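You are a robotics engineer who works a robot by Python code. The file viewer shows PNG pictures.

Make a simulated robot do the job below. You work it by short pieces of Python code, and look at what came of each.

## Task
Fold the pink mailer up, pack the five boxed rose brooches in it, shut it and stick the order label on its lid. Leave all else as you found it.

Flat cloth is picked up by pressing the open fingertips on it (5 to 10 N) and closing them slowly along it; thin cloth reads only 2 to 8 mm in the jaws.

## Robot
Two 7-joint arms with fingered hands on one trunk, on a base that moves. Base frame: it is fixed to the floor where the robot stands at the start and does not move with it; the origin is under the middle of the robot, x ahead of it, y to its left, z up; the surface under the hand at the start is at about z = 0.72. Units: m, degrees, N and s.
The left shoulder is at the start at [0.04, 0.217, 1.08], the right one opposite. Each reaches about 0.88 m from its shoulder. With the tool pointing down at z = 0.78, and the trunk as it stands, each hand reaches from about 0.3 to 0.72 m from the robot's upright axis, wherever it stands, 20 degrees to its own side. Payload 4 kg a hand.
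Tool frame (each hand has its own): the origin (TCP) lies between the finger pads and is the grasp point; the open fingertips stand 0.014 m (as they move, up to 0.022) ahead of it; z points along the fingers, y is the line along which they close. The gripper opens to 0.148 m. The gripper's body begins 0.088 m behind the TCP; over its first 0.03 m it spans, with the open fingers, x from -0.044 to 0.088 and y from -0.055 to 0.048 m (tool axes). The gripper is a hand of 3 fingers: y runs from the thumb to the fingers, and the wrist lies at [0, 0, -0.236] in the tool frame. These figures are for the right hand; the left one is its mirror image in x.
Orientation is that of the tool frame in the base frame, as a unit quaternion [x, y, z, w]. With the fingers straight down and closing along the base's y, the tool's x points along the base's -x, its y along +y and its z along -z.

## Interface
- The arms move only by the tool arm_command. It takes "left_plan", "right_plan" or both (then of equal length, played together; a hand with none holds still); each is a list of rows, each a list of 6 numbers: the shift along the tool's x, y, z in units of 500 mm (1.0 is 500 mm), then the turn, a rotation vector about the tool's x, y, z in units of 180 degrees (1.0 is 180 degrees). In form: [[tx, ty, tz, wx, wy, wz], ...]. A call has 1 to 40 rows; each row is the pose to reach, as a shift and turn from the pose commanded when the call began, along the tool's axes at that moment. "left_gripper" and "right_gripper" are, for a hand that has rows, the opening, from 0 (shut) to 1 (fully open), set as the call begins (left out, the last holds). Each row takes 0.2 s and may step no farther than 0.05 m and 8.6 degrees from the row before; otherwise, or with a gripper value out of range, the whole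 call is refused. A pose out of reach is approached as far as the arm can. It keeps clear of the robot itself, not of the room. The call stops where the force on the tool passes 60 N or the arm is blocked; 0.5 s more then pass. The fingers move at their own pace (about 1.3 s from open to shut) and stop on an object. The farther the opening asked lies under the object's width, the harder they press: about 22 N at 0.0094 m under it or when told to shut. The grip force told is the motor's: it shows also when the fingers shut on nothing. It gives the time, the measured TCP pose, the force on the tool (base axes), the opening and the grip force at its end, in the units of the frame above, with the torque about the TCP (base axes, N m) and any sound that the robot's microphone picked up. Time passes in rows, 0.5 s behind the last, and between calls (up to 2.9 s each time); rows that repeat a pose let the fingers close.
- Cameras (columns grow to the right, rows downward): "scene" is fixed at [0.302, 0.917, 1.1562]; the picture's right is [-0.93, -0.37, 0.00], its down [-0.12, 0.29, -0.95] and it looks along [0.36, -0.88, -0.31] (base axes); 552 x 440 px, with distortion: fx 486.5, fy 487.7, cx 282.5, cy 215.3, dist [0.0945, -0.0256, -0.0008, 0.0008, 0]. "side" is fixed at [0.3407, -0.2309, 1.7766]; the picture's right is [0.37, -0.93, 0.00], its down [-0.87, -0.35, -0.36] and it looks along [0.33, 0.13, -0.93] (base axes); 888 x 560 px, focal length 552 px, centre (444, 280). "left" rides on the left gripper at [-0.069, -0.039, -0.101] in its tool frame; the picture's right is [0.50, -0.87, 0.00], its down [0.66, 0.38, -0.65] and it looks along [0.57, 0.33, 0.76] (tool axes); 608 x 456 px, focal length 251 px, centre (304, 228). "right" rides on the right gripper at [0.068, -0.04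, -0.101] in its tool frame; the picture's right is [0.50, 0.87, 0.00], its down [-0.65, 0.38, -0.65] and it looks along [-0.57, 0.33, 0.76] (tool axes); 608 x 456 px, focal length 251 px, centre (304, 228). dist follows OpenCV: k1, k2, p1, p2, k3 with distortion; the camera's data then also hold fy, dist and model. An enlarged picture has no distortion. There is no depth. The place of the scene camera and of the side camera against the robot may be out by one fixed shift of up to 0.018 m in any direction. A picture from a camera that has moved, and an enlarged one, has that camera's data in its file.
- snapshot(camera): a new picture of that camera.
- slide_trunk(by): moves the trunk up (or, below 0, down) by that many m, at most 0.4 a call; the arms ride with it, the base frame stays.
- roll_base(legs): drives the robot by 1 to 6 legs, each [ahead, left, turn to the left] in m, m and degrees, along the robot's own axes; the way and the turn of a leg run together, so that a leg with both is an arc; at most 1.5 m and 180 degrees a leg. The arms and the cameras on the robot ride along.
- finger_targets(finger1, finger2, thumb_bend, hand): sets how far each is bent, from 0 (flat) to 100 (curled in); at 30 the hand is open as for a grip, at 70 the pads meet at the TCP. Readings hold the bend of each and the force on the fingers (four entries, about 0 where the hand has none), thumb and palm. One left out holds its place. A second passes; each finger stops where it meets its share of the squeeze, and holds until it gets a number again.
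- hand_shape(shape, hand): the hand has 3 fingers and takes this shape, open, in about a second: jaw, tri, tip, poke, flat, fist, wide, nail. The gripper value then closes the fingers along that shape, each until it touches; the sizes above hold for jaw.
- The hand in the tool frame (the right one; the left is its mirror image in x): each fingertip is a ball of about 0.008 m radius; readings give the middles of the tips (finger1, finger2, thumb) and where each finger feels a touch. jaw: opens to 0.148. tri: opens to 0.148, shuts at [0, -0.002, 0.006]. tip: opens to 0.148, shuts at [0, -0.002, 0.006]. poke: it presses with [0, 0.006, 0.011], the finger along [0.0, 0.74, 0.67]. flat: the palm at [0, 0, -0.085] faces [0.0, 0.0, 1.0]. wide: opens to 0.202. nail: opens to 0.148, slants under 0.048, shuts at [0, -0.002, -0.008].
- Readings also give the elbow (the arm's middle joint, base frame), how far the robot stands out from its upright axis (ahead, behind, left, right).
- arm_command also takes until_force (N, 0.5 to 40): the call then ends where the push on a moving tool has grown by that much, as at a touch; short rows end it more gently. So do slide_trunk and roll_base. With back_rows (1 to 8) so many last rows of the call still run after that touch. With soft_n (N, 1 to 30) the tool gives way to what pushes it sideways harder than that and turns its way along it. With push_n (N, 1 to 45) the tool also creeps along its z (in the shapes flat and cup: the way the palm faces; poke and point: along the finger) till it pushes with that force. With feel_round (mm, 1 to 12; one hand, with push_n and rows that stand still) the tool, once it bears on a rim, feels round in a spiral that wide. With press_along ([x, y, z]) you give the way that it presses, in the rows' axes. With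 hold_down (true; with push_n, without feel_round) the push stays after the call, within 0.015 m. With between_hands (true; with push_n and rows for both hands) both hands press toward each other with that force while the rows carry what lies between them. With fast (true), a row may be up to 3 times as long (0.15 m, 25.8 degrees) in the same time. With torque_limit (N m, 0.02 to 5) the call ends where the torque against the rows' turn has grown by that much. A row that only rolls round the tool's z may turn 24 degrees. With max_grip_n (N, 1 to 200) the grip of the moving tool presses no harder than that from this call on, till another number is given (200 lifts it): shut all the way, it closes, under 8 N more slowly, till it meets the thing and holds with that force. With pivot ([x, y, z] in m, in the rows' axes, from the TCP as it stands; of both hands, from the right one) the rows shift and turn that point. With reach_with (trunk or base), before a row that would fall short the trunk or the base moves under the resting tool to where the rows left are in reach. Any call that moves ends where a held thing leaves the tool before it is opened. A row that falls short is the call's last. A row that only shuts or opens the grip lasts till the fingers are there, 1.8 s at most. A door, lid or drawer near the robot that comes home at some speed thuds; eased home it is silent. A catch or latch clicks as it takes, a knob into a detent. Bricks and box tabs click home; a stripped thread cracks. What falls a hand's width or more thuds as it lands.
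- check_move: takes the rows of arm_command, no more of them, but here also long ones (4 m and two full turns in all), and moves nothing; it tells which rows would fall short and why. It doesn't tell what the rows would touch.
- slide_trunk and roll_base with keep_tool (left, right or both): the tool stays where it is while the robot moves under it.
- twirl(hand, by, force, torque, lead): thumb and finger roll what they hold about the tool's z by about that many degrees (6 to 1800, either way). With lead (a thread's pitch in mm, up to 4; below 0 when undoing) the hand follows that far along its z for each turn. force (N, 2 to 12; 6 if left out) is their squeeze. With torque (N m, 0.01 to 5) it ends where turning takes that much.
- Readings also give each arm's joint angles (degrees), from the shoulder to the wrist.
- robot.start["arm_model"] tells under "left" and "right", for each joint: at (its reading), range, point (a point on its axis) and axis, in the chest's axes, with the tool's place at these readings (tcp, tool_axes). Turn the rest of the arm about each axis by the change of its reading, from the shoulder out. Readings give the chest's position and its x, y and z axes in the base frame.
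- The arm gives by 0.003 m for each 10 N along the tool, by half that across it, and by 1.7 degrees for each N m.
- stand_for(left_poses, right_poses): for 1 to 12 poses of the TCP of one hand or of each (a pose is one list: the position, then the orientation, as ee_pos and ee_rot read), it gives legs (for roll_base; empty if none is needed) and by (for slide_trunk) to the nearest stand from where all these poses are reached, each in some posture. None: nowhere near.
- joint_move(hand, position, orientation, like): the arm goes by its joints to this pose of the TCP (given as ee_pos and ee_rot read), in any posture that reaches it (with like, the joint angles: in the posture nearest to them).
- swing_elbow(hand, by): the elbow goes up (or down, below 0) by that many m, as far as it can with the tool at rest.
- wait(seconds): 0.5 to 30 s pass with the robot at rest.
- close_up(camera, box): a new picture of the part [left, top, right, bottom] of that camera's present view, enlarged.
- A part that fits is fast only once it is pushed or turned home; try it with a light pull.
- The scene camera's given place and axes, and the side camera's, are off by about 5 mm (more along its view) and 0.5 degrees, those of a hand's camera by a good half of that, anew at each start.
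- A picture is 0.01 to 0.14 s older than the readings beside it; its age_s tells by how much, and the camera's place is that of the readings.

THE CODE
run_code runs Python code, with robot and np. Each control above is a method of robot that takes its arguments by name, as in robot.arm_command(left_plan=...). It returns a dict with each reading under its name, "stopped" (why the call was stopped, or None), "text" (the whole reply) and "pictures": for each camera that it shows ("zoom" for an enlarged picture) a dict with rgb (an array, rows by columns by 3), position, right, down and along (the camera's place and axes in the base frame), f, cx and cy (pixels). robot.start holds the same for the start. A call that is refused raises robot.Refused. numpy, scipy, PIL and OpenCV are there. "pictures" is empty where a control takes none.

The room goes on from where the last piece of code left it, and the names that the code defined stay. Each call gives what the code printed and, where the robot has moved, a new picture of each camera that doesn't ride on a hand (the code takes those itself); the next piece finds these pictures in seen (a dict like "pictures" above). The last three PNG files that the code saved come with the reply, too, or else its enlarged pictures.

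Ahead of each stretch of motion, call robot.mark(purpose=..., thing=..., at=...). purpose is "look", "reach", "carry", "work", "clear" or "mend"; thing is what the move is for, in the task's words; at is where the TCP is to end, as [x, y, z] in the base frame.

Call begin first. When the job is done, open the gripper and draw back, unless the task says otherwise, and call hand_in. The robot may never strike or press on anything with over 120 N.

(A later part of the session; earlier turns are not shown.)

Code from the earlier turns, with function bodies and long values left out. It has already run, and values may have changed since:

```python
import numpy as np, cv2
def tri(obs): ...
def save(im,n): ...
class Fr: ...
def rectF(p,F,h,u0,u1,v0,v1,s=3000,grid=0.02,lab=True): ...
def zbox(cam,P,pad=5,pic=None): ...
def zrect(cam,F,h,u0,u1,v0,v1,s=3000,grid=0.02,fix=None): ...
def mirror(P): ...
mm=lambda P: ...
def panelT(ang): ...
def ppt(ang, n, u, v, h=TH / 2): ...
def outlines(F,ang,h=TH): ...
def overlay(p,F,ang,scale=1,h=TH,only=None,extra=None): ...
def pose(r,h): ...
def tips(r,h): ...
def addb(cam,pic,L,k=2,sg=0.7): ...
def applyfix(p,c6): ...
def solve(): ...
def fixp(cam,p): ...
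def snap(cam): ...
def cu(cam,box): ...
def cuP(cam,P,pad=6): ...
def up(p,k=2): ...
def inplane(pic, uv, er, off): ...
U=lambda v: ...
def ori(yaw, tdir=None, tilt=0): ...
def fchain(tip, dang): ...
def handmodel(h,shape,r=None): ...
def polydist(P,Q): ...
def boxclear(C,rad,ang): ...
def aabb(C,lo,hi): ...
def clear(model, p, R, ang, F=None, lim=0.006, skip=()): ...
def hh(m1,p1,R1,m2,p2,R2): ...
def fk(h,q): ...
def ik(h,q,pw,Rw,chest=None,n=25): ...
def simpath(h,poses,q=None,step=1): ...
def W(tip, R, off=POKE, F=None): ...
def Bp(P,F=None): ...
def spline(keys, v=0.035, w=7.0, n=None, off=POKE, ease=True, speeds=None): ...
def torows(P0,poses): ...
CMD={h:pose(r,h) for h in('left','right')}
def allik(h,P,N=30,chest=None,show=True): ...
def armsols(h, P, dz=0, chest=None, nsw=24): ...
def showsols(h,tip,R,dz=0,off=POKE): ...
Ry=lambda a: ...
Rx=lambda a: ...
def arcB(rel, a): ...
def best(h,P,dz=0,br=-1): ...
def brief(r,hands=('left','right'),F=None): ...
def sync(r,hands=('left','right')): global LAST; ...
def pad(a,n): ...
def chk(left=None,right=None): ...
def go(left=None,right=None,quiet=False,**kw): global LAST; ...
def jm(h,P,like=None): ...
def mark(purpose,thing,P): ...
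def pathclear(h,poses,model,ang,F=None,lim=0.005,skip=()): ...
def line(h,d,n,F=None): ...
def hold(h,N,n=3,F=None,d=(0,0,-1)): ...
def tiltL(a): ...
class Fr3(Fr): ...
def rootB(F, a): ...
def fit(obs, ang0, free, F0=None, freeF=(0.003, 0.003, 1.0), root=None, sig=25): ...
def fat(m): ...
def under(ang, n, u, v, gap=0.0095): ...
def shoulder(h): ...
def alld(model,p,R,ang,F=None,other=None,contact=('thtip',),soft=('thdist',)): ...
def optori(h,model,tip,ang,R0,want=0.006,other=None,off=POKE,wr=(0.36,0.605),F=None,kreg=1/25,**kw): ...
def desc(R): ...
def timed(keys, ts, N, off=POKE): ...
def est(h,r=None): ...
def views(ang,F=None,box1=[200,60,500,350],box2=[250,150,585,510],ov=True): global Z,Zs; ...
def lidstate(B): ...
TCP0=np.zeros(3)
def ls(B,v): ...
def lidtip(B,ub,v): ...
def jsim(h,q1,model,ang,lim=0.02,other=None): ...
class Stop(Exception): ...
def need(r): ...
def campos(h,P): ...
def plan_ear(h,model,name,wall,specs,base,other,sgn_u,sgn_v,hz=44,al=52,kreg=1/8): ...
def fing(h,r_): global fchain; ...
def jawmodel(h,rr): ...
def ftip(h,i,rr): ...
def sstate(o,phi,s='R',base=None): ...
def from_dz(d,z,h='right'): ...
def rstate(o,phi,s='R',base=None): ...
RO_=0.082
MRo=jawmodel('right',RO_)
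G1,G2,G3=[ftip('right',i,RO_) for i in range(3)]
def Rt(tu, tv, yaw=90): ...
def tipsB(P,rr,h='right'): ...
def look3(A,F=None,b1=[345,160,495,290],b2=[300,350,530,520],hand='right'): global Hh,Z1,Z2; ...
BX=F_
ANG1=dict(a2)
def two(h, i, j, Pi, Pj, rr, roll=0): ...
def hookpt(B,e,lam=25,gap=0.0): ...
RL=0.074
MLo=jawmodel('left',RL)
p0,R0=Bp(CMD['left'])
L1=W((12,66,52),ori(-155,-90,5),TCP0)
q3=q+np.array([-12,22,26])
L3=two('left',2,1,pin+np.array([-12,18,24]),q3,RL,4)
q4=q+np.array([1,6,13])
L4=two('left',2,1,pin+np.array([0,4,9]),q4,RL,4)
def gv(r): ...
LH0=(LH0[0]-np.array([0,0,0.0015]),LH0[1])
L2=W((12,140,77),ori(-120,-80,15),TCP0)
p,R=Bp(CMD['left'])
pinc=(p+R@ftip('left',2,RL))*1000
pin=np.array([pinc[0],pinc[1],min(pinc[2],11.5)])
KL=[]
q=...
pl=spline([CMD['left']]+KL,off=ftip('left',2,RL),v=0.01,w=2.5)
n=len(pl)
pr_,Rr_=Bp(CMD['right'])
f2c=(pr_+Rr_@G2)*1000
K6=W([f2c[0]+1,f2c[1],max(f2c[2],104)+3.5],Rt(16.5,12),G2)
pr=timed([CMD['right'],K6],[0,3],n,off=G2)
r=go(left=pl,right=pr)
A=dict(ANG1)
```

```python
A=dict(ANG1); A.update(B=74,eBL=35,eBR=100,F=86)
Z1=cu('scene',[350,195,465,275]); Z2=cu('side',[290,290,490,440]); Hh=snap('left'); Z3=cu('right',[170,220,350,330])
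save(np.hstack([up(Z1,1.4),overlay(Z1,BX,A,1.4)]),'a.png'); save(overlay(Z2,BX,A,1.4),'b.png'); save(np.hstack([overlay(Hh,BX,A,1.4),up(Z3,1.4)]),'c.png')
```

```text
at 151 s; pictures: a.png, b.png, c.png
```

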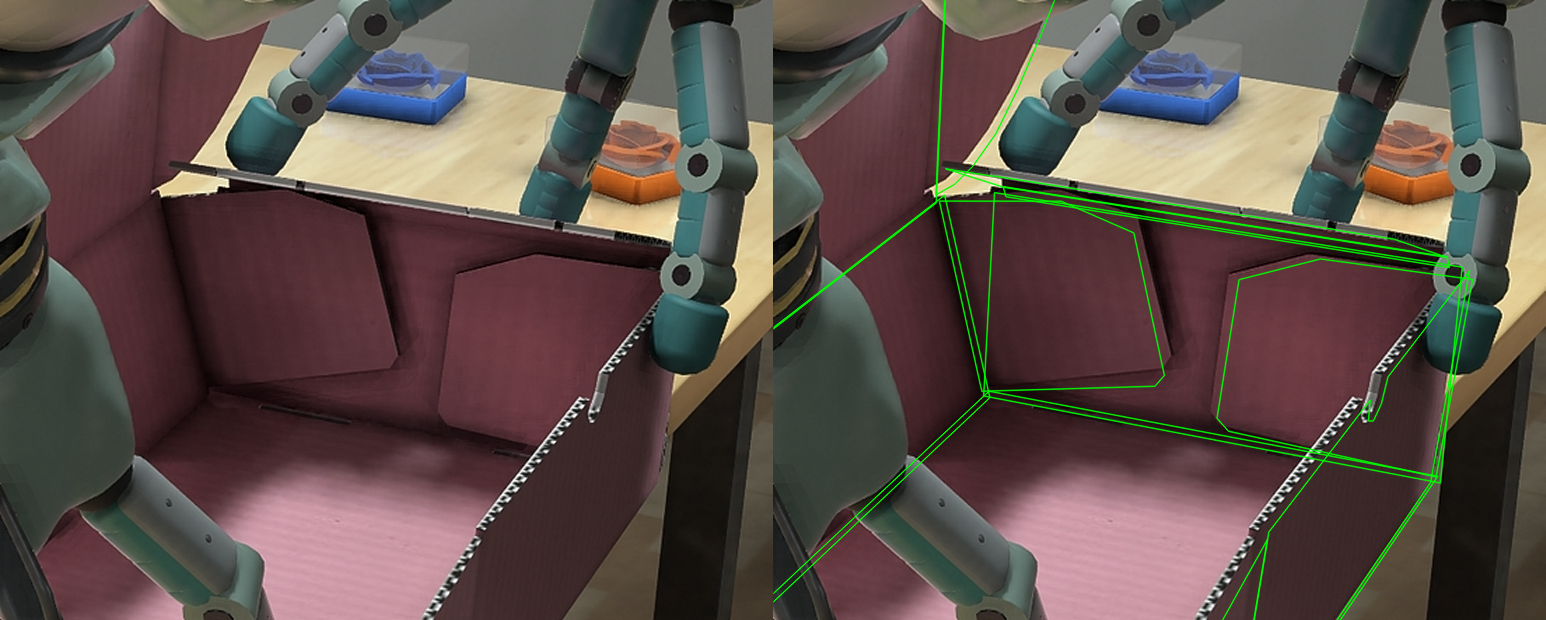

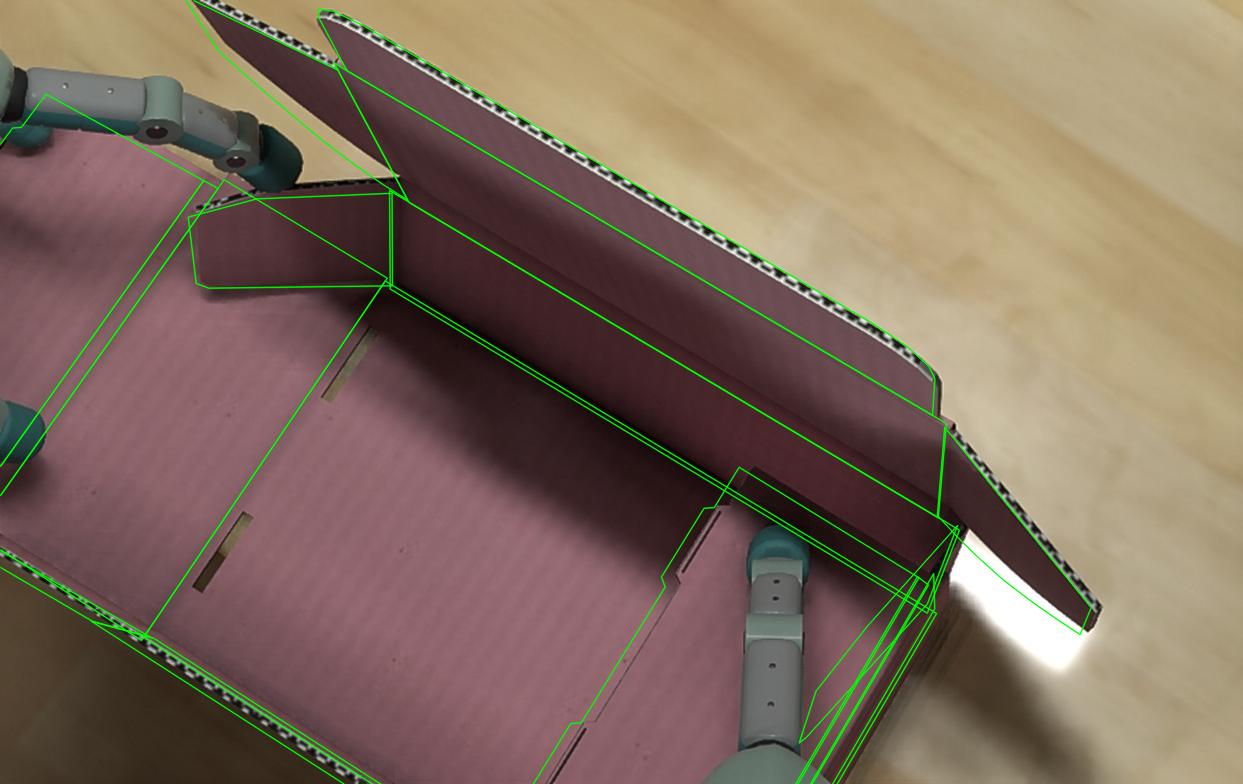

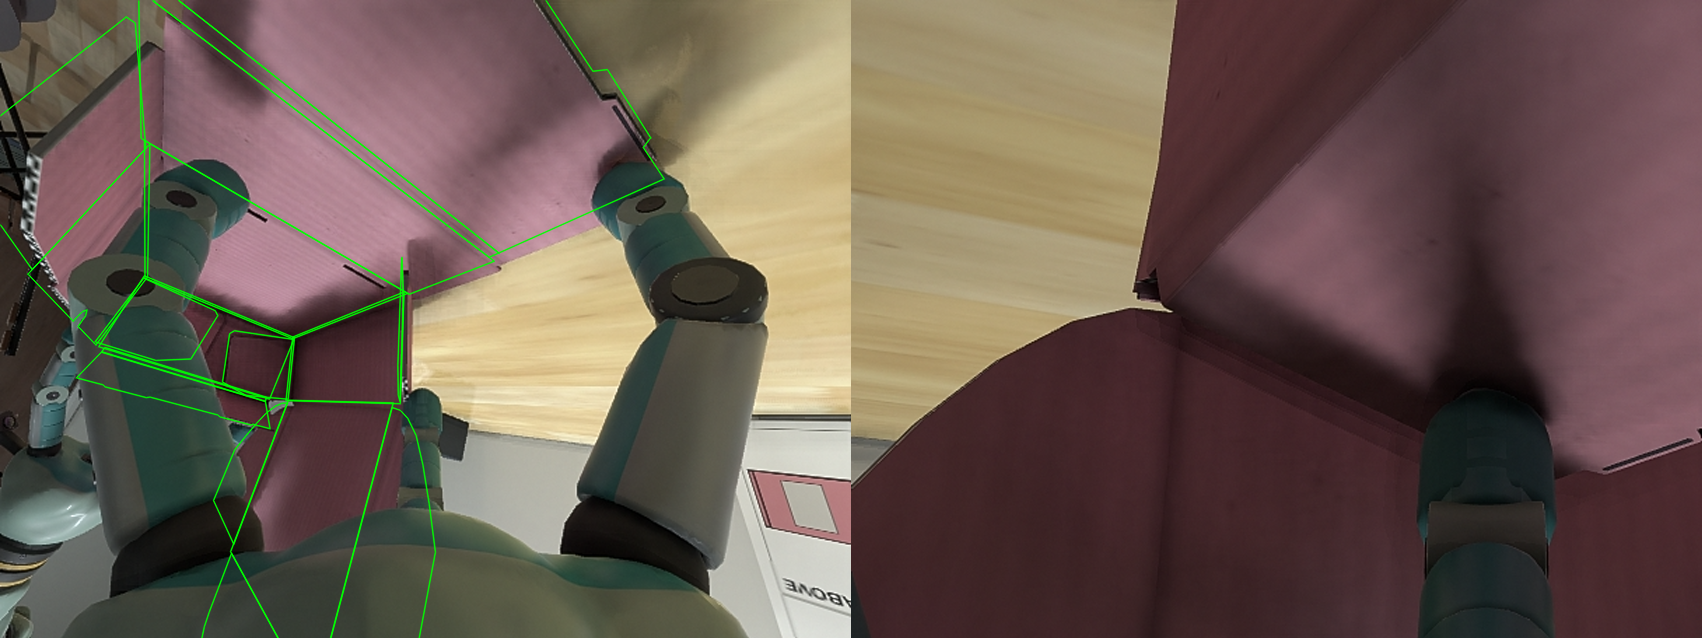

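```python
CMD['left']=est('left'); CMD['right']=est('right')
p,R=Bp(CMD['left']); pinc=(p+R@ftip('left',2,RL))*1000; print(pinc,tipsB(CMD['left'],RL,'left'),tipsB(CMD['right'],RO_))
pin=np.array([pinc[0],pinc[1],11.8]); ANG1.update(lid=18)
KL=[]
for B,e,lam,gap,roll in((80,38,10,0,0),(88,40,10,0,0)):
    q,a,al=hookpt(B,e,gap=gap,lam=lam); P=two('left',2,1,pin,q,RL,roll); KL.append(P)
    print(B,al,tipsB(P,RL,'left'),desc(Bp(P)[1]),clear(MLo,*Bp(P),a,lim=0.008,skip=('thtip','thdist')))
K7=W((47,-92,122),Rt(21.5,14),G2); a=dict(ANG1); a.update(oR=84,sR=35,iR=21,B=88,F=87)
print(tipsB(K7,RO_),clear(MRo,*Bp(K7),a,lim=0.01),best('right',K7,0,-1),np.linalg.norm(campos('right',K7)[:2]))
n=11
pl=timed([CMD['left'],CMD['left']]+KL,[0,3,7,11],n,off=ftip('left',2,RL)); pr=timed([CMD['right'],K7],[0,5],n,off=G2)
print(chk(pl,pr))
```

```text
[ 58.34000814 266.89197051  10.96332252] [[-38, 188, 41], [82, 157, 73], [58, 267, 11]] [[-85, -69, 67], [52, -73, 107], [-13, -191, 63]]
80 41.5 [[-45, 198, 44], [72, 157, 76], [58, 267, 12]] [-113, -83, 30] {'eBL:f2dist': 2.6, 'eBL:f2tip': 0.1}
88 40.0 [[-51, 208, 43], [61, 155, 73], [58, 267, 12]] [-118, -88, 29] {'eBL:f2dist': 3.0, 'eBL:f2tip': -0.0}
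[[-85, -86, 70], [47, -92, 122], [-14, -208, 67]] {'F:f1dist': -5.2, 'F:f1tip': -5.7, 'F:f1mid': 7.2, 'lid:f2dist': 8.3, 'lid:f2tip': 6.7, 'iR:f2dist': 3.0, 'iR:f2tip': -1.2, 'iR:f1mid': 9.7} ([65, 54, -106, 130, 49, -73, 33], 14) 0.36899305853257386
every row is in reach
left fingertips at the last pose, as now bent (base frame): [[0.415, 0.146, 0.761], [0.516, 0.076, 0.792], [0.532, 0.184, 0.728]]
right fingertips at the last pose, as now bent (base frame): [[0.337, -0.141, 0.791], [0.467, -0.168, 0.841], [0.389, -0.274, 0.787]]
at 151 s; pictures: scene, side
```

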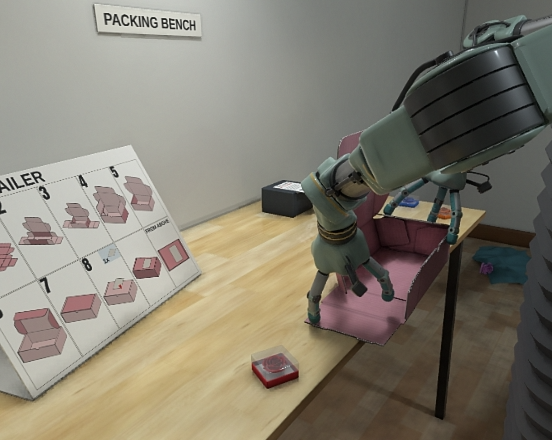

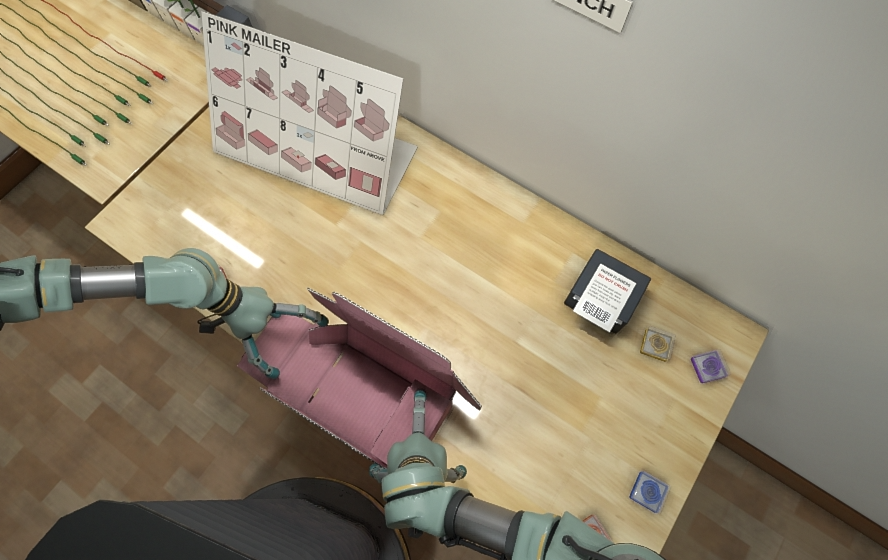

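```python
K7=W((45.5,-92,121),Rt(21,14),G2); pr=timed([CMD['right'],K7],[0,5],n,off=G2)
mark('work','pink mailer back wall',pl[-1]); r=go(left=pl,right=pr)
print((BX.l(tips(r,'left'))*1000).round(1),(BX.l(tips(r,'right'))*1000).round(1))
A=dict(ANG1); A.update(oR=84,sR=35,iR=21,B=85,F=88,eBL=42,eBR=88,eFR=88)
def look4(A,F=None,b1=[345,185,470,280],b2=[280,290,510,500]):
    global Z1,Z2
    F=F or BX; Z1=cu('scene',b1); Z2=cu('side',b2)
    save(np.hstack([up(Z1,1.4),overlay(Z1,F,A,1.4)]),'a.png'); save(up(Z2,1.4),'b.png'); save(overlay(Z2,F,A,1.4),'c.png')
look4(A)
```

```text
t 154.2 stopped: None chest z 1.2273
  left thumb [ 58.3 266.1  12.9] tcp [ 22.1 213.6  48.6] F [-1.4  0.6  9.9] ff [0.0, 1.4, 0.1, 0.1, 9.8, 0.0] q [66, 38, -99, 82, 118, -57, -80] w 0.132 err 1.4 0.6
  right thumb [ -17.4 -210.8   66.9] tcp [ -23.2 -132.6   91.6] F [-1.3  0.8  1.1] ff [0.5, 0.2, 0.0, 0.0, 0.1, 0.1] q [78, 50, -124, 131, 44, -68, 43] w 0.1481 err 3.3 0.2
  > left joints allow a turn about the tool's z of: [90.0, -290.0]
  > right joints allow a turn about the tool's z of: [150.0, -230.0]
  + left_touch [None, [0.0666, 0.0442, 0.0122], [-0.0052, -0.0798, 0.0125]]
  + right_touch [[0.0654, 0.0411, 0.0079], None, None]
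[[-51.2 208.9  43.2]
 [ 60.  155.   75.1]
 [ 58.3 266.1  12.9]] [[ -90.6  -88.    70.2]
 [  43.5  -94.8  121.6]
 [ -17.4 -210.8   66.9]]
at 154 s; pictures: scene, side, a.png, b.png, c.png
```

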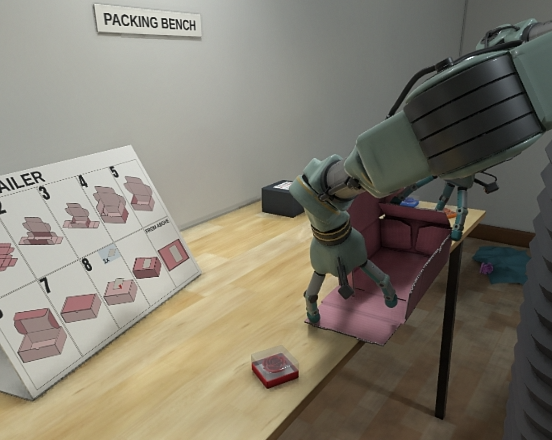

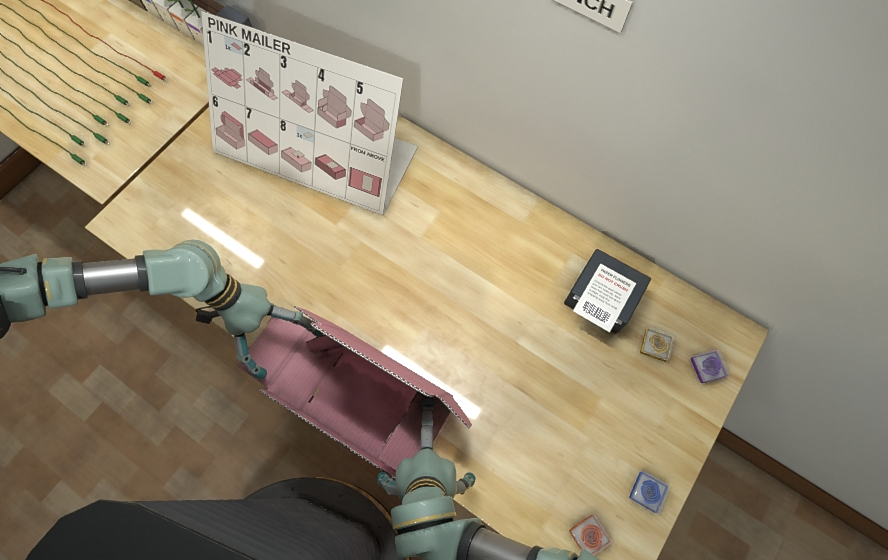

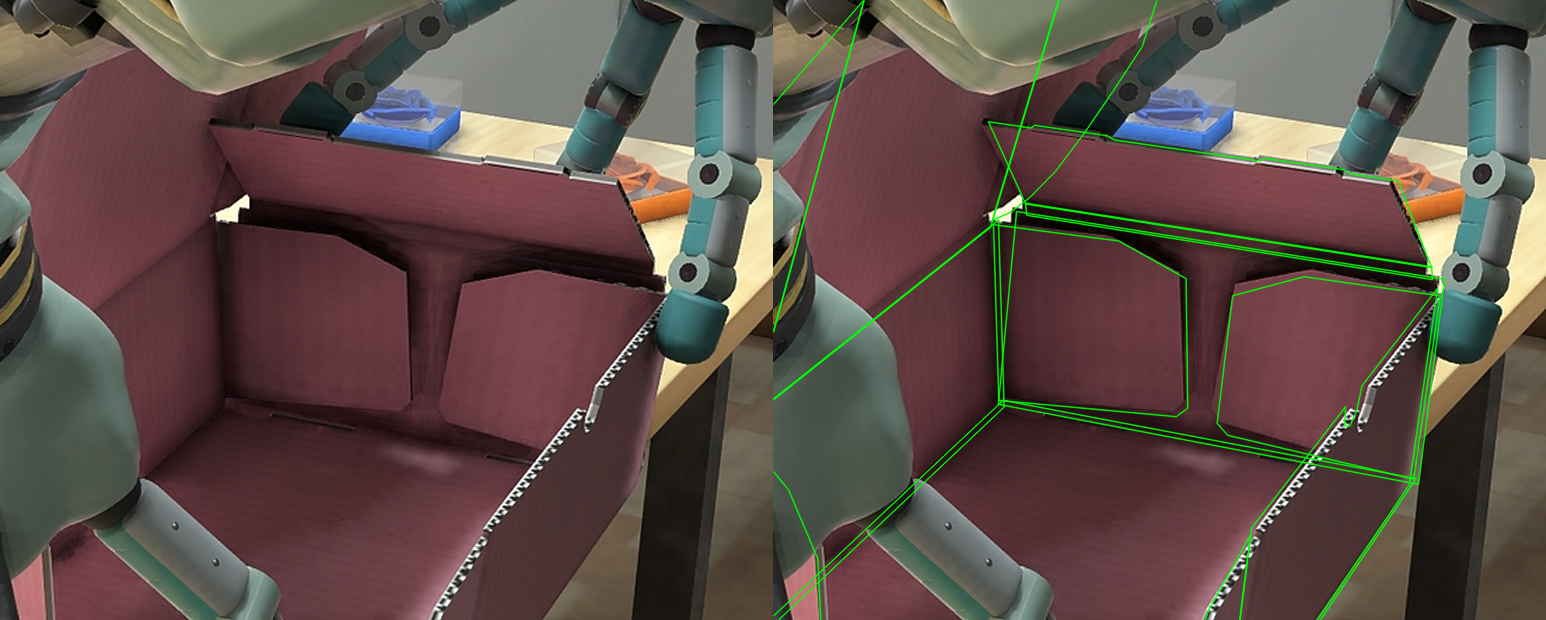

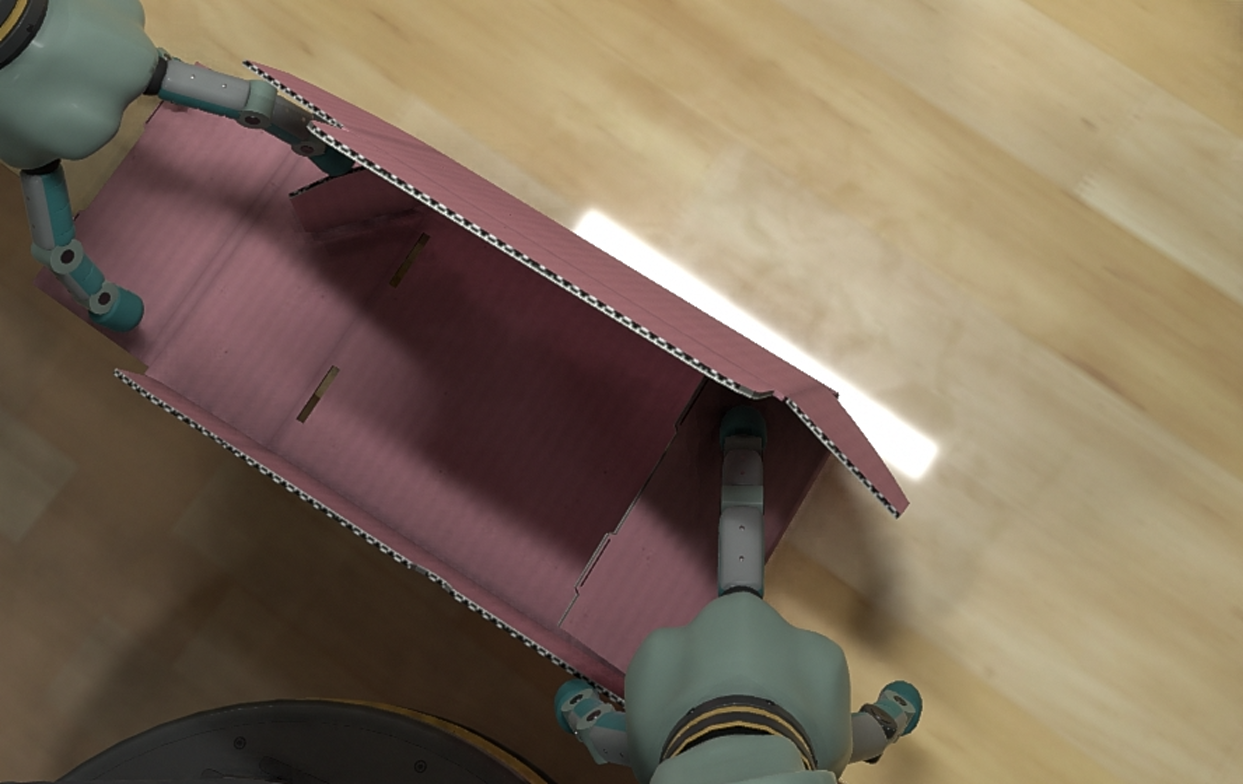

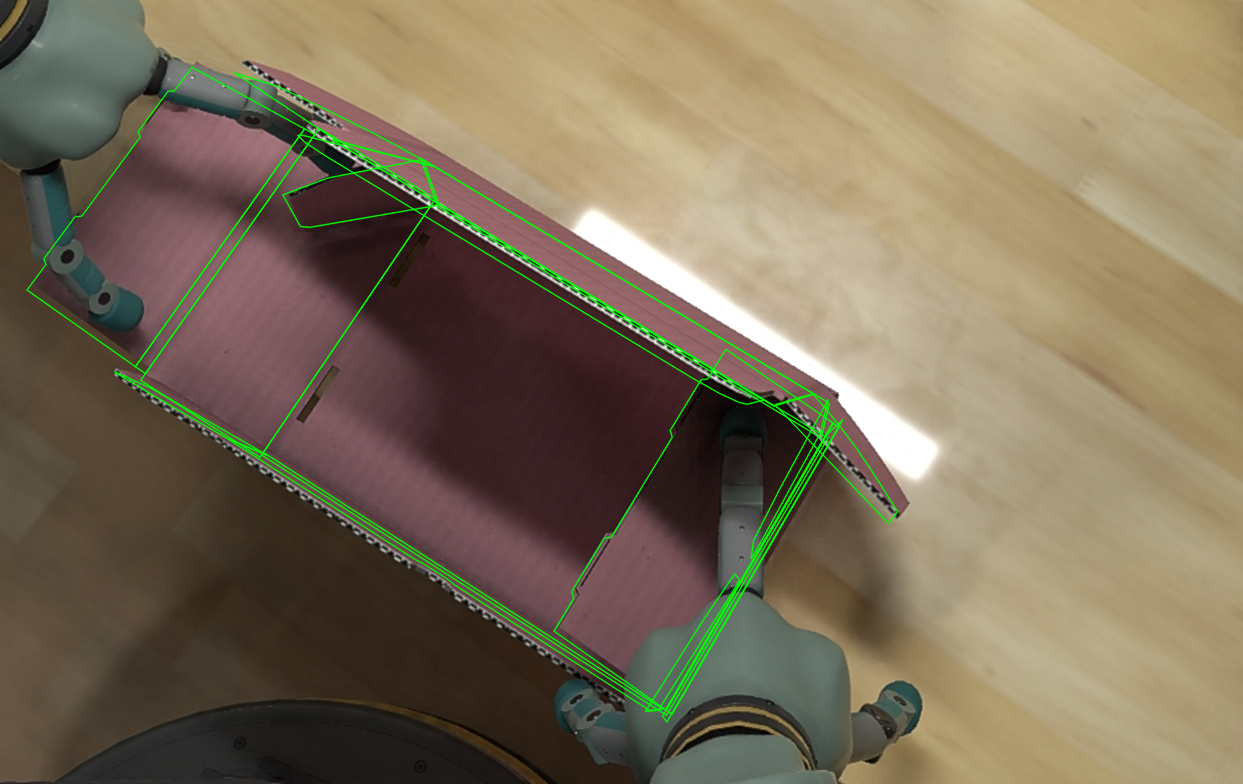

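```python
obs=[(Z2,1.4,'iL',-70.5,273.8,3,36,283),(Z2,1.4,'base',40,113.5,3,410,261),(Z2,1.4,'base',-40,113.5,3,318.5,394),(Z2,1.4,'iR',-70.5,-273.8,0,561,627),(Z2,1.4,'F',-150.6,0,1.5,427,578),
(Z1,1.4,'base',40,-113.5,3,313,421),(Z1,1.4,'base',76.3,-117,3,226,400),(Z1,1.4,'iR',70.5,-273.8,1.5,212,121),(Z1,1.4,'iR',-70.5,-273.8,1.5,617,180),(Z1,1.4,'F',-150.6,10.5,1.5,582,411),(Z1,1.4,'eBR',132.7,-188.3,3,406,272),(Z1,1.4,'eFR',-132.7,-188.3,3,463,285),(Z1,1.4,'eBR',145.3,-164,3,338,236),(Z1,1.4,'eFR',-145.3,-164,3,533,270)]
F_,a3,_=fit([o for o in obs if not(o[2]=='F' and o[4]==0)],A,['oR','iR','F','B','eFR','eBR'],freeF=(0.004,0.004,1))
BX=F_; ANG1=dict(a3); CMD['right']=est('right'); print(tipsB(CMD['right'],RO_))
def rollstate(o,pv,base=None):
    a=dict(base or ANG1); phi=pv+90-o; a['oR']=o; a['sR']=np.interp(phi,[50,90,180],[33,48,90]); a['iR']=phi-a['sR']; a['eFR']=a['eBR']=90; return a
KR=[]
for o,pv,tu,tv in((88,70,17,11),(89,90,15,8),(89.5,110,15,5),(90,126,15,2),(90,137,15,0)):
    a=rollstate(o,pv); a['F']=88; a['B']=86; q=under(a,'iR',48,-201.5-50,0.009)
    for it in range(3):
        P=W(q,Rt(tu,tv),G2); p,R=Bp(P); C=MRo[0]@R.T+p; d=boxclear(C,MRo[1],a)['F']; m=np.array([n[:2]=='f1' for n in MRo[2]]); dm=d[m].min()*1000
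        q[0]+=dm+1.2
    KR.append(P); print(pv,tipsB(P,RO_),(p*1000).round(),clear(MRo,*Bp(P),a,lim=0.006),best('right',P,0,-1))
ps=spline([CMD['right']]+KR,off=G2,v=0.008,w=3); print(len(ps),chk(right=ps))
```

```text
shift [ 2.9 -1.1  0. ] turn -0.34 {'B': 83.9, 'lid': 18.0, 'fR': 17.5, 'F': 85.0, 'eFR': 88.3, 'eBR': 87.0, 'eFL': -2.5, 'eBL': 42.0, 'oR': 83.6, 'sR': 35.0, 'iR': 22.9} res mm [-1.3, 0.1, 0.4, -0.1, 0.8, -0.1, -0.2, 0.5, 0.1, 0.2, -1.1, 0.2, -0.6, -0.1, 0.3, 0.1, -0.4, -0.8, -0.1, 0.0, 0.2, 0.5, 0.1, -0.0, 1.2, 0.3]
[[-92, -88, 71], [41, -93, 121], [-19, -210, 67]]
70 [[-88, -71, 67], [47, -75, 108], [-17, -194, 65]] [ -21. -114.   86.] {'F:f1dist': -1.0, 'F:f1tip': -1.2, 'iR:f2dist': 4.1, 'iR:f2tip': -0.5} ([66, 49, -105, 127, 59, -78, 33], 17)
90 [[-88, -64, 55], [49, -67, 91], [-17, -187, 56]] [ -20. -107.   73.] {'F:f1dist': -1.1, 'F:f1tip': -1.2, 'F:f1mid': 0.1, 'iR:f2dist': 4.0, 'iR:f2tip': -0.5} ([66, 45, -105, 124, 63, -81, 33], 20)
110 [[-87, -63, 36], [50, -65, 73], [-17, -186, 44]] [ -20. -105.   57.] {'F:f1dist': -1.1, 'F:f1tip': -1.2, 'F:f1mid': 0.1, 'iR:f2dist': 3.4, 'iR:f2tip': -0.5} ([65, 42, -106, 121, 64, -84, 35], 23)
126 [[-87, -67, 22], [50, -67, 58], [-18, -190, 36]] [ -20. -108.   44.] {'F:f1tip': -1.2, 'F:f1dist': -1.1, 'F:f1prox': -0.3, 'F:f1mid': 0.1, 'iR:f2dist': 2.8, 'iR:f2tip': -0.5} ([64, 40, -107, 119, 64, -86, 36], 25)
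137 [[-89, -72, 13], [49, -72, 49], [-20, -195, 31]] [ -22. -113.   37.] {'F:f1tip': 0.9, 'F:f1dist': 1.0, 'F:f1prox': -1.2, 'F:f1mid': 2.2, 'iR:f2dist': 2.2, 'iR:f2tip': -0.5} ([63, 39, -107, 118, 65, -88, 37], 26)
13 every row is in reach
right fingertips at the last pose, as now bent (base frame): [[0.34, -0.126, 0.732], [0.476, -0.148, 0.769], [0.389, -0.259, 0.751]]
at 154 s; pictures: scene, side
```

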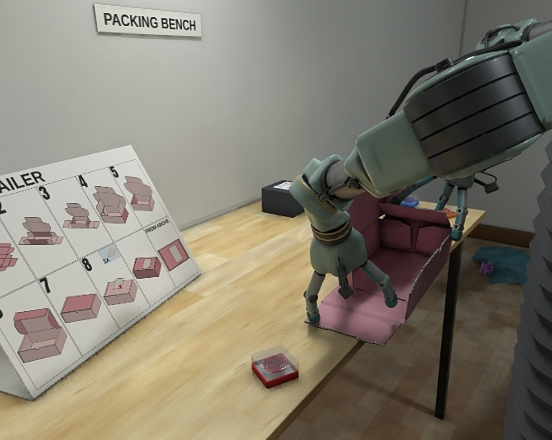

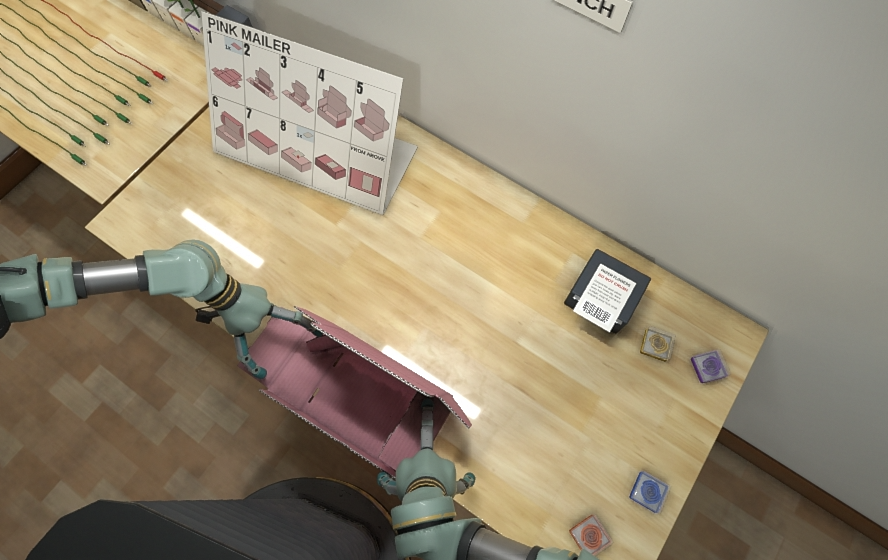

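```python
mark('work','pink mailer right inner wall',ps[-1]); r=go(right=ps,until_force=9)
print((BX.l(tips(r,'left'))*1000).round(1),(BX.l(tips(r,'right'))*1000).round(1))
A=rollstate(90,137); A.update(F=88,B=86)
look4(A)
```

```text
t 157.8 stopped: None chest z 1.2269
  left thumb [ 54.3 267.8  13. ] tcp [ 18.  215.2  48.5] F [-0.6 -0.7 10.2] ff [0.0, 1.2, 0.0, 0.0, 9.9, 0.0] q [67, 38, -100, 82, 119, -56, -82] w 0.1322 err 1.6 0.7
  right thumb [ -18.6 -193.3   32.1] tcp [ -20.6 -111.4   38.4] F [-0.7  1.6  1.5] ff [1.2, 1.6, 0.0, 0.0, 0.1, 0.1] q [76, 34, -125, 119, 62, -78, 45] w 0.1481 err 2.6 0.4
  > right joints allow a turn about the tool's z of: [140.0, -230.0]
  + left_touch [None, [0.0671, 0.0444, 0.0141], [-0.0052, -0.0793, 0.0128]]
  + right_touch [[0.0457, 0.0295, -0.0523], [-0.07, 0.0364, 0.0107], None]
[[-55.3 210.5  42.8]
 [ 56.8 156.5  74.7]
 [ 54.3 267.8  13. ]] [[ -87.1  -70.5   14.3]
 [  49.3  -69.1   51.7]
 [ -18.6 -193.3   32.1]]
at 158 s; pictures: scene, side, a.png, b.png, c.png
```

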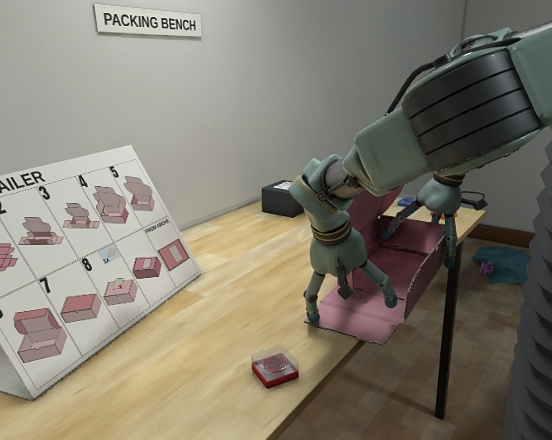

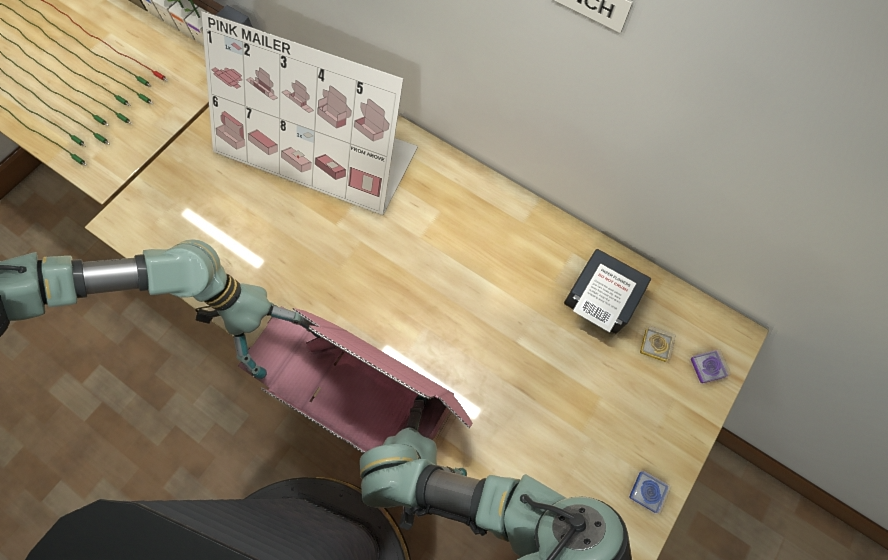

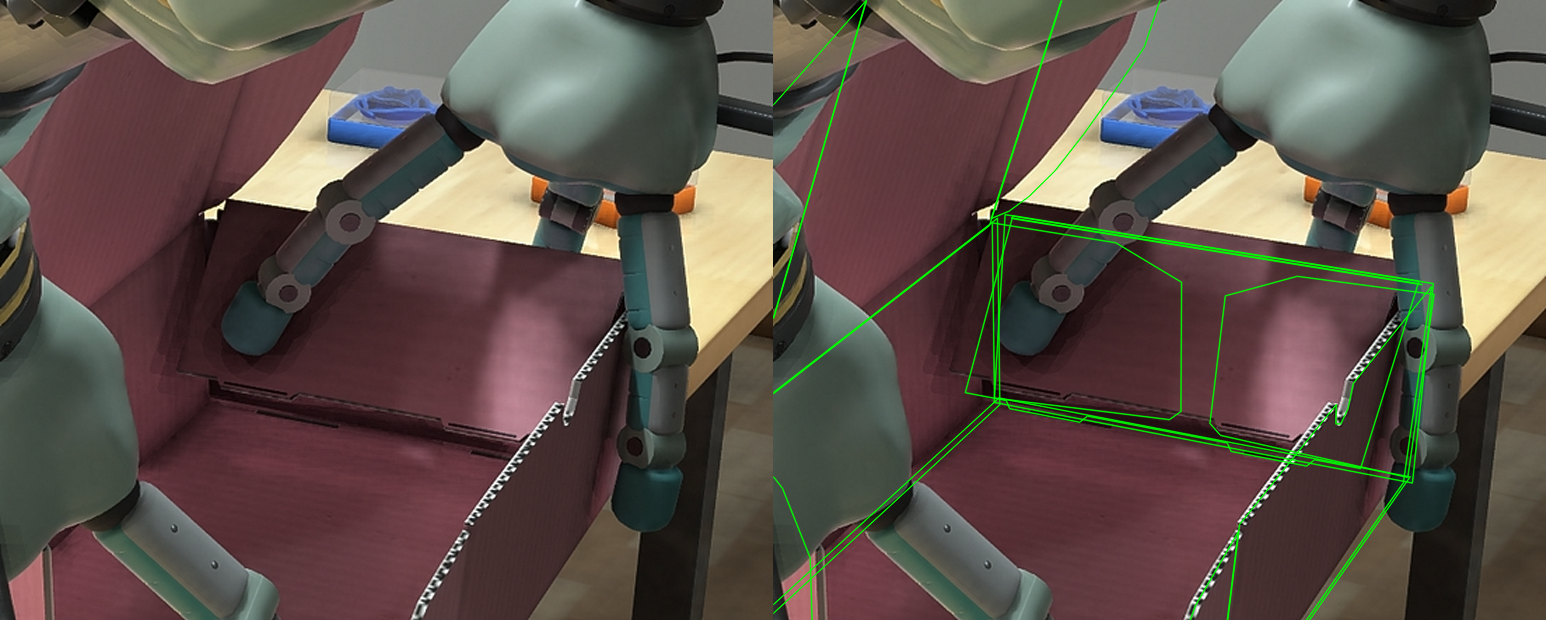

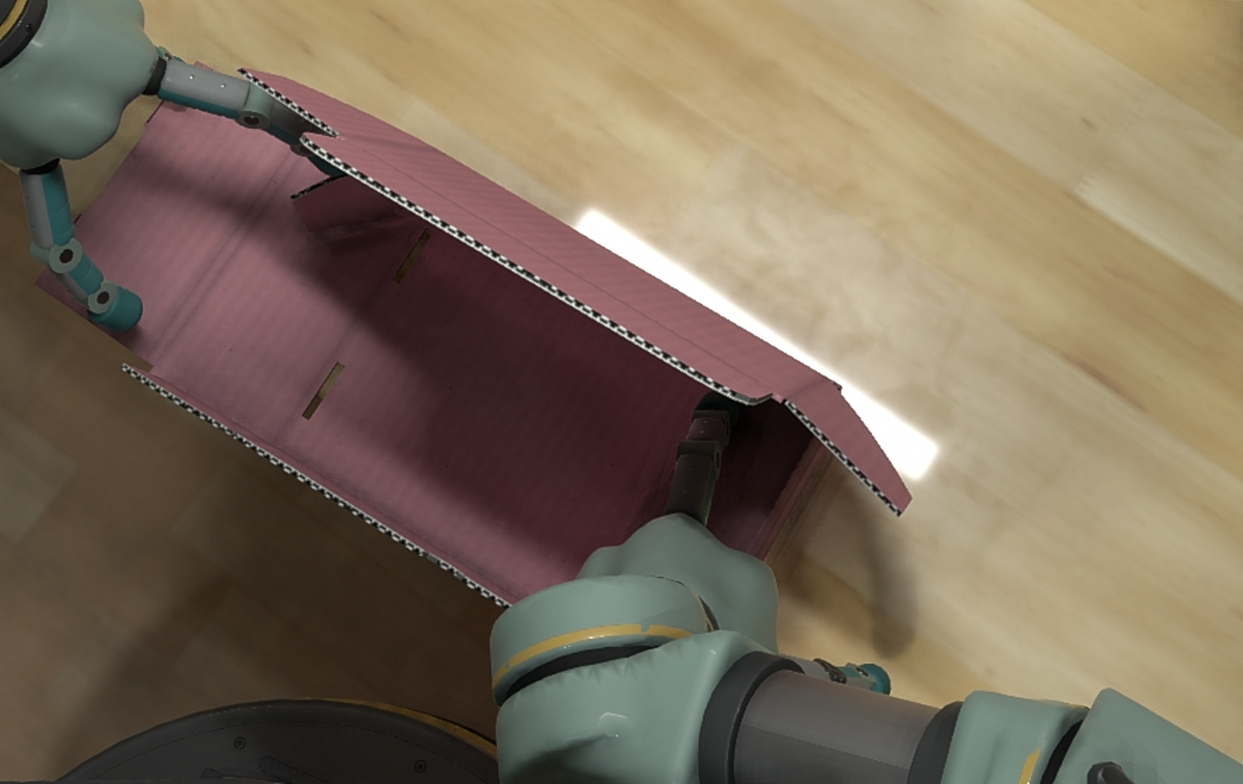

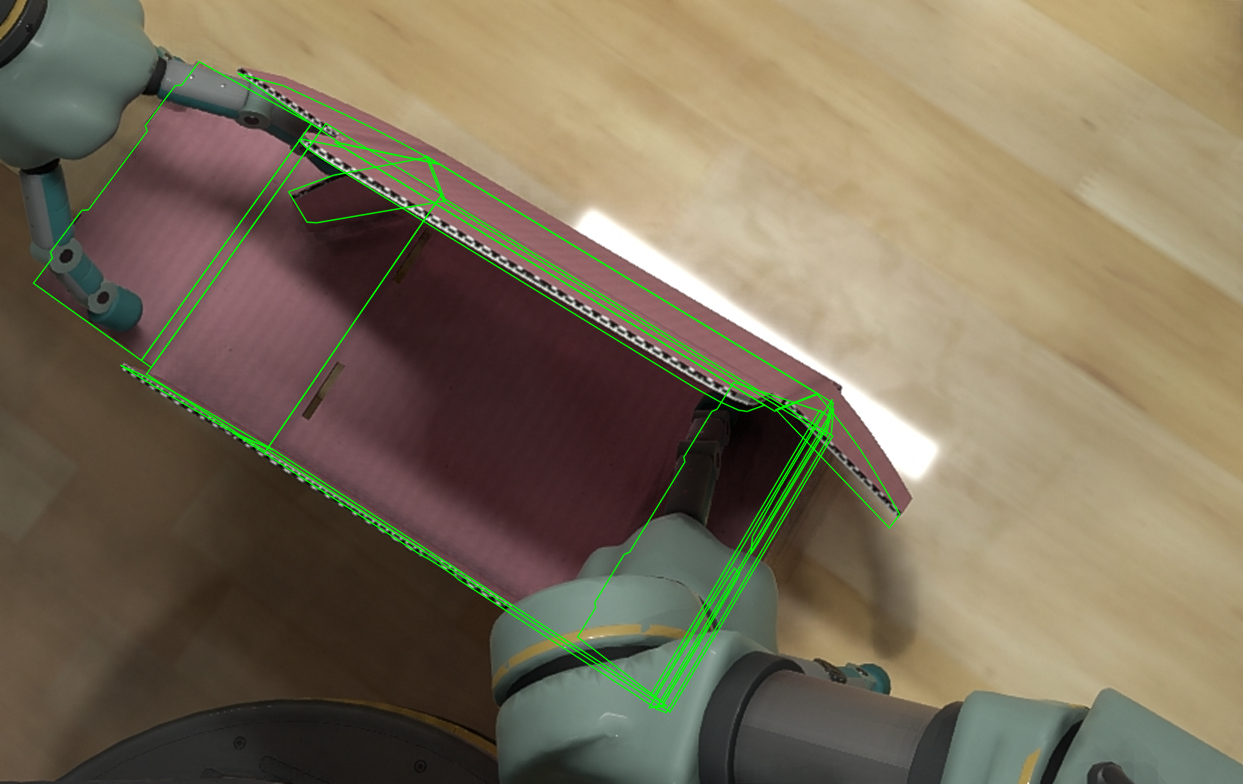

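```python
mark('work','pink mailer right inner wall',CMD['right'])
r=robot.finger_targets(finger2=44,thumb_bend=64,hand='right'); LAST=r; brief(r,('right',)); print(r['right_bend'],(BX.l(tips(r,'right'))*1000).round(1))
r=robot.finger_targets(finger2=67,hand='right'); LAST=r; brief(r); print(r['right_bend'],(BX.l(tips(r,'right'))*1000).round(1))
A=rollstate(90,175); A.update(F=88,B=85)
look4(A)
```

```text
t 159.5 stopped: None chest z 1.2269
  right thumb [ -15.5 -147.2   24.3] tcp [ -19.  -113.1   37.4] F [0.1 0.5 2.8] ff [0.6, 1.5, 0.1, 0.0, 0.0, 0.0] q [76, 34, -125, 119, 62, -78, 45] w 0.0879 err 2.7 0.3
  + left_mean force [-0.91, 1.15, 10.12]
  + left_touch [None, [0.0656, 0.0444, 0.0141], [-0.0047, -0.0803, 0.0131]]
  + right_mean force [0.18, 0.54, 2.28]
  + right_touch [[0.0435, 0.0301, -0.0529], [-0.0704, 0.0361, 0.0101], None]
[30.0, 30.0, 64.0] [[ -85.2  -72.4   14.1]
 [  50.9  -71.4   51.2]
 [ -15.5 -147.2   24.3]]
t 160.4 stopped: None chest z 1.2269
  left thumb [ 54.2 267.5  13.1] tcp [ 17.9 214.8  48.6] F [-1.2 -0.1 10. ] ff [0.0, 1.1, 0.1, 0.0, 10.2, 0.0] q [67, 38, -100, 82, 119, -56, -82] w 0.1324 err 1.5 0.7
  right thumb [ -16.2 -133.    31.8] tcp [ -18.8 -112.9   37.3] F [-0.3  1.   2.1] ff [0.5, 1.7, 0.1, 0.0, 0.2, 0.0] q [76, 34, -125, 119, 62, -78, 45] w 0.0773 err 2.9 0.4
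  + left_mean force [-1.15, 0.96, 10.4]
  + left_touch [None, [0.0682, 0.0447, 0.014], [-0.0052, -0.08, 0.0136]]
  + right_mean force [0.69, 0.9, 1.95]
  + right_touch [[0.0438, 0.0296, -0.0538], [-0.0665, 0.0347, 0.0101], None]
[31.0, 32.0, 64.0] [[ -85.1  -72.3   14. ]
 [  48.3  -72.2   50.1]
 [ -16.2 -133.    31.8]]
at 160 s; pictures: scene, side, a.png, b.png, c.png
```

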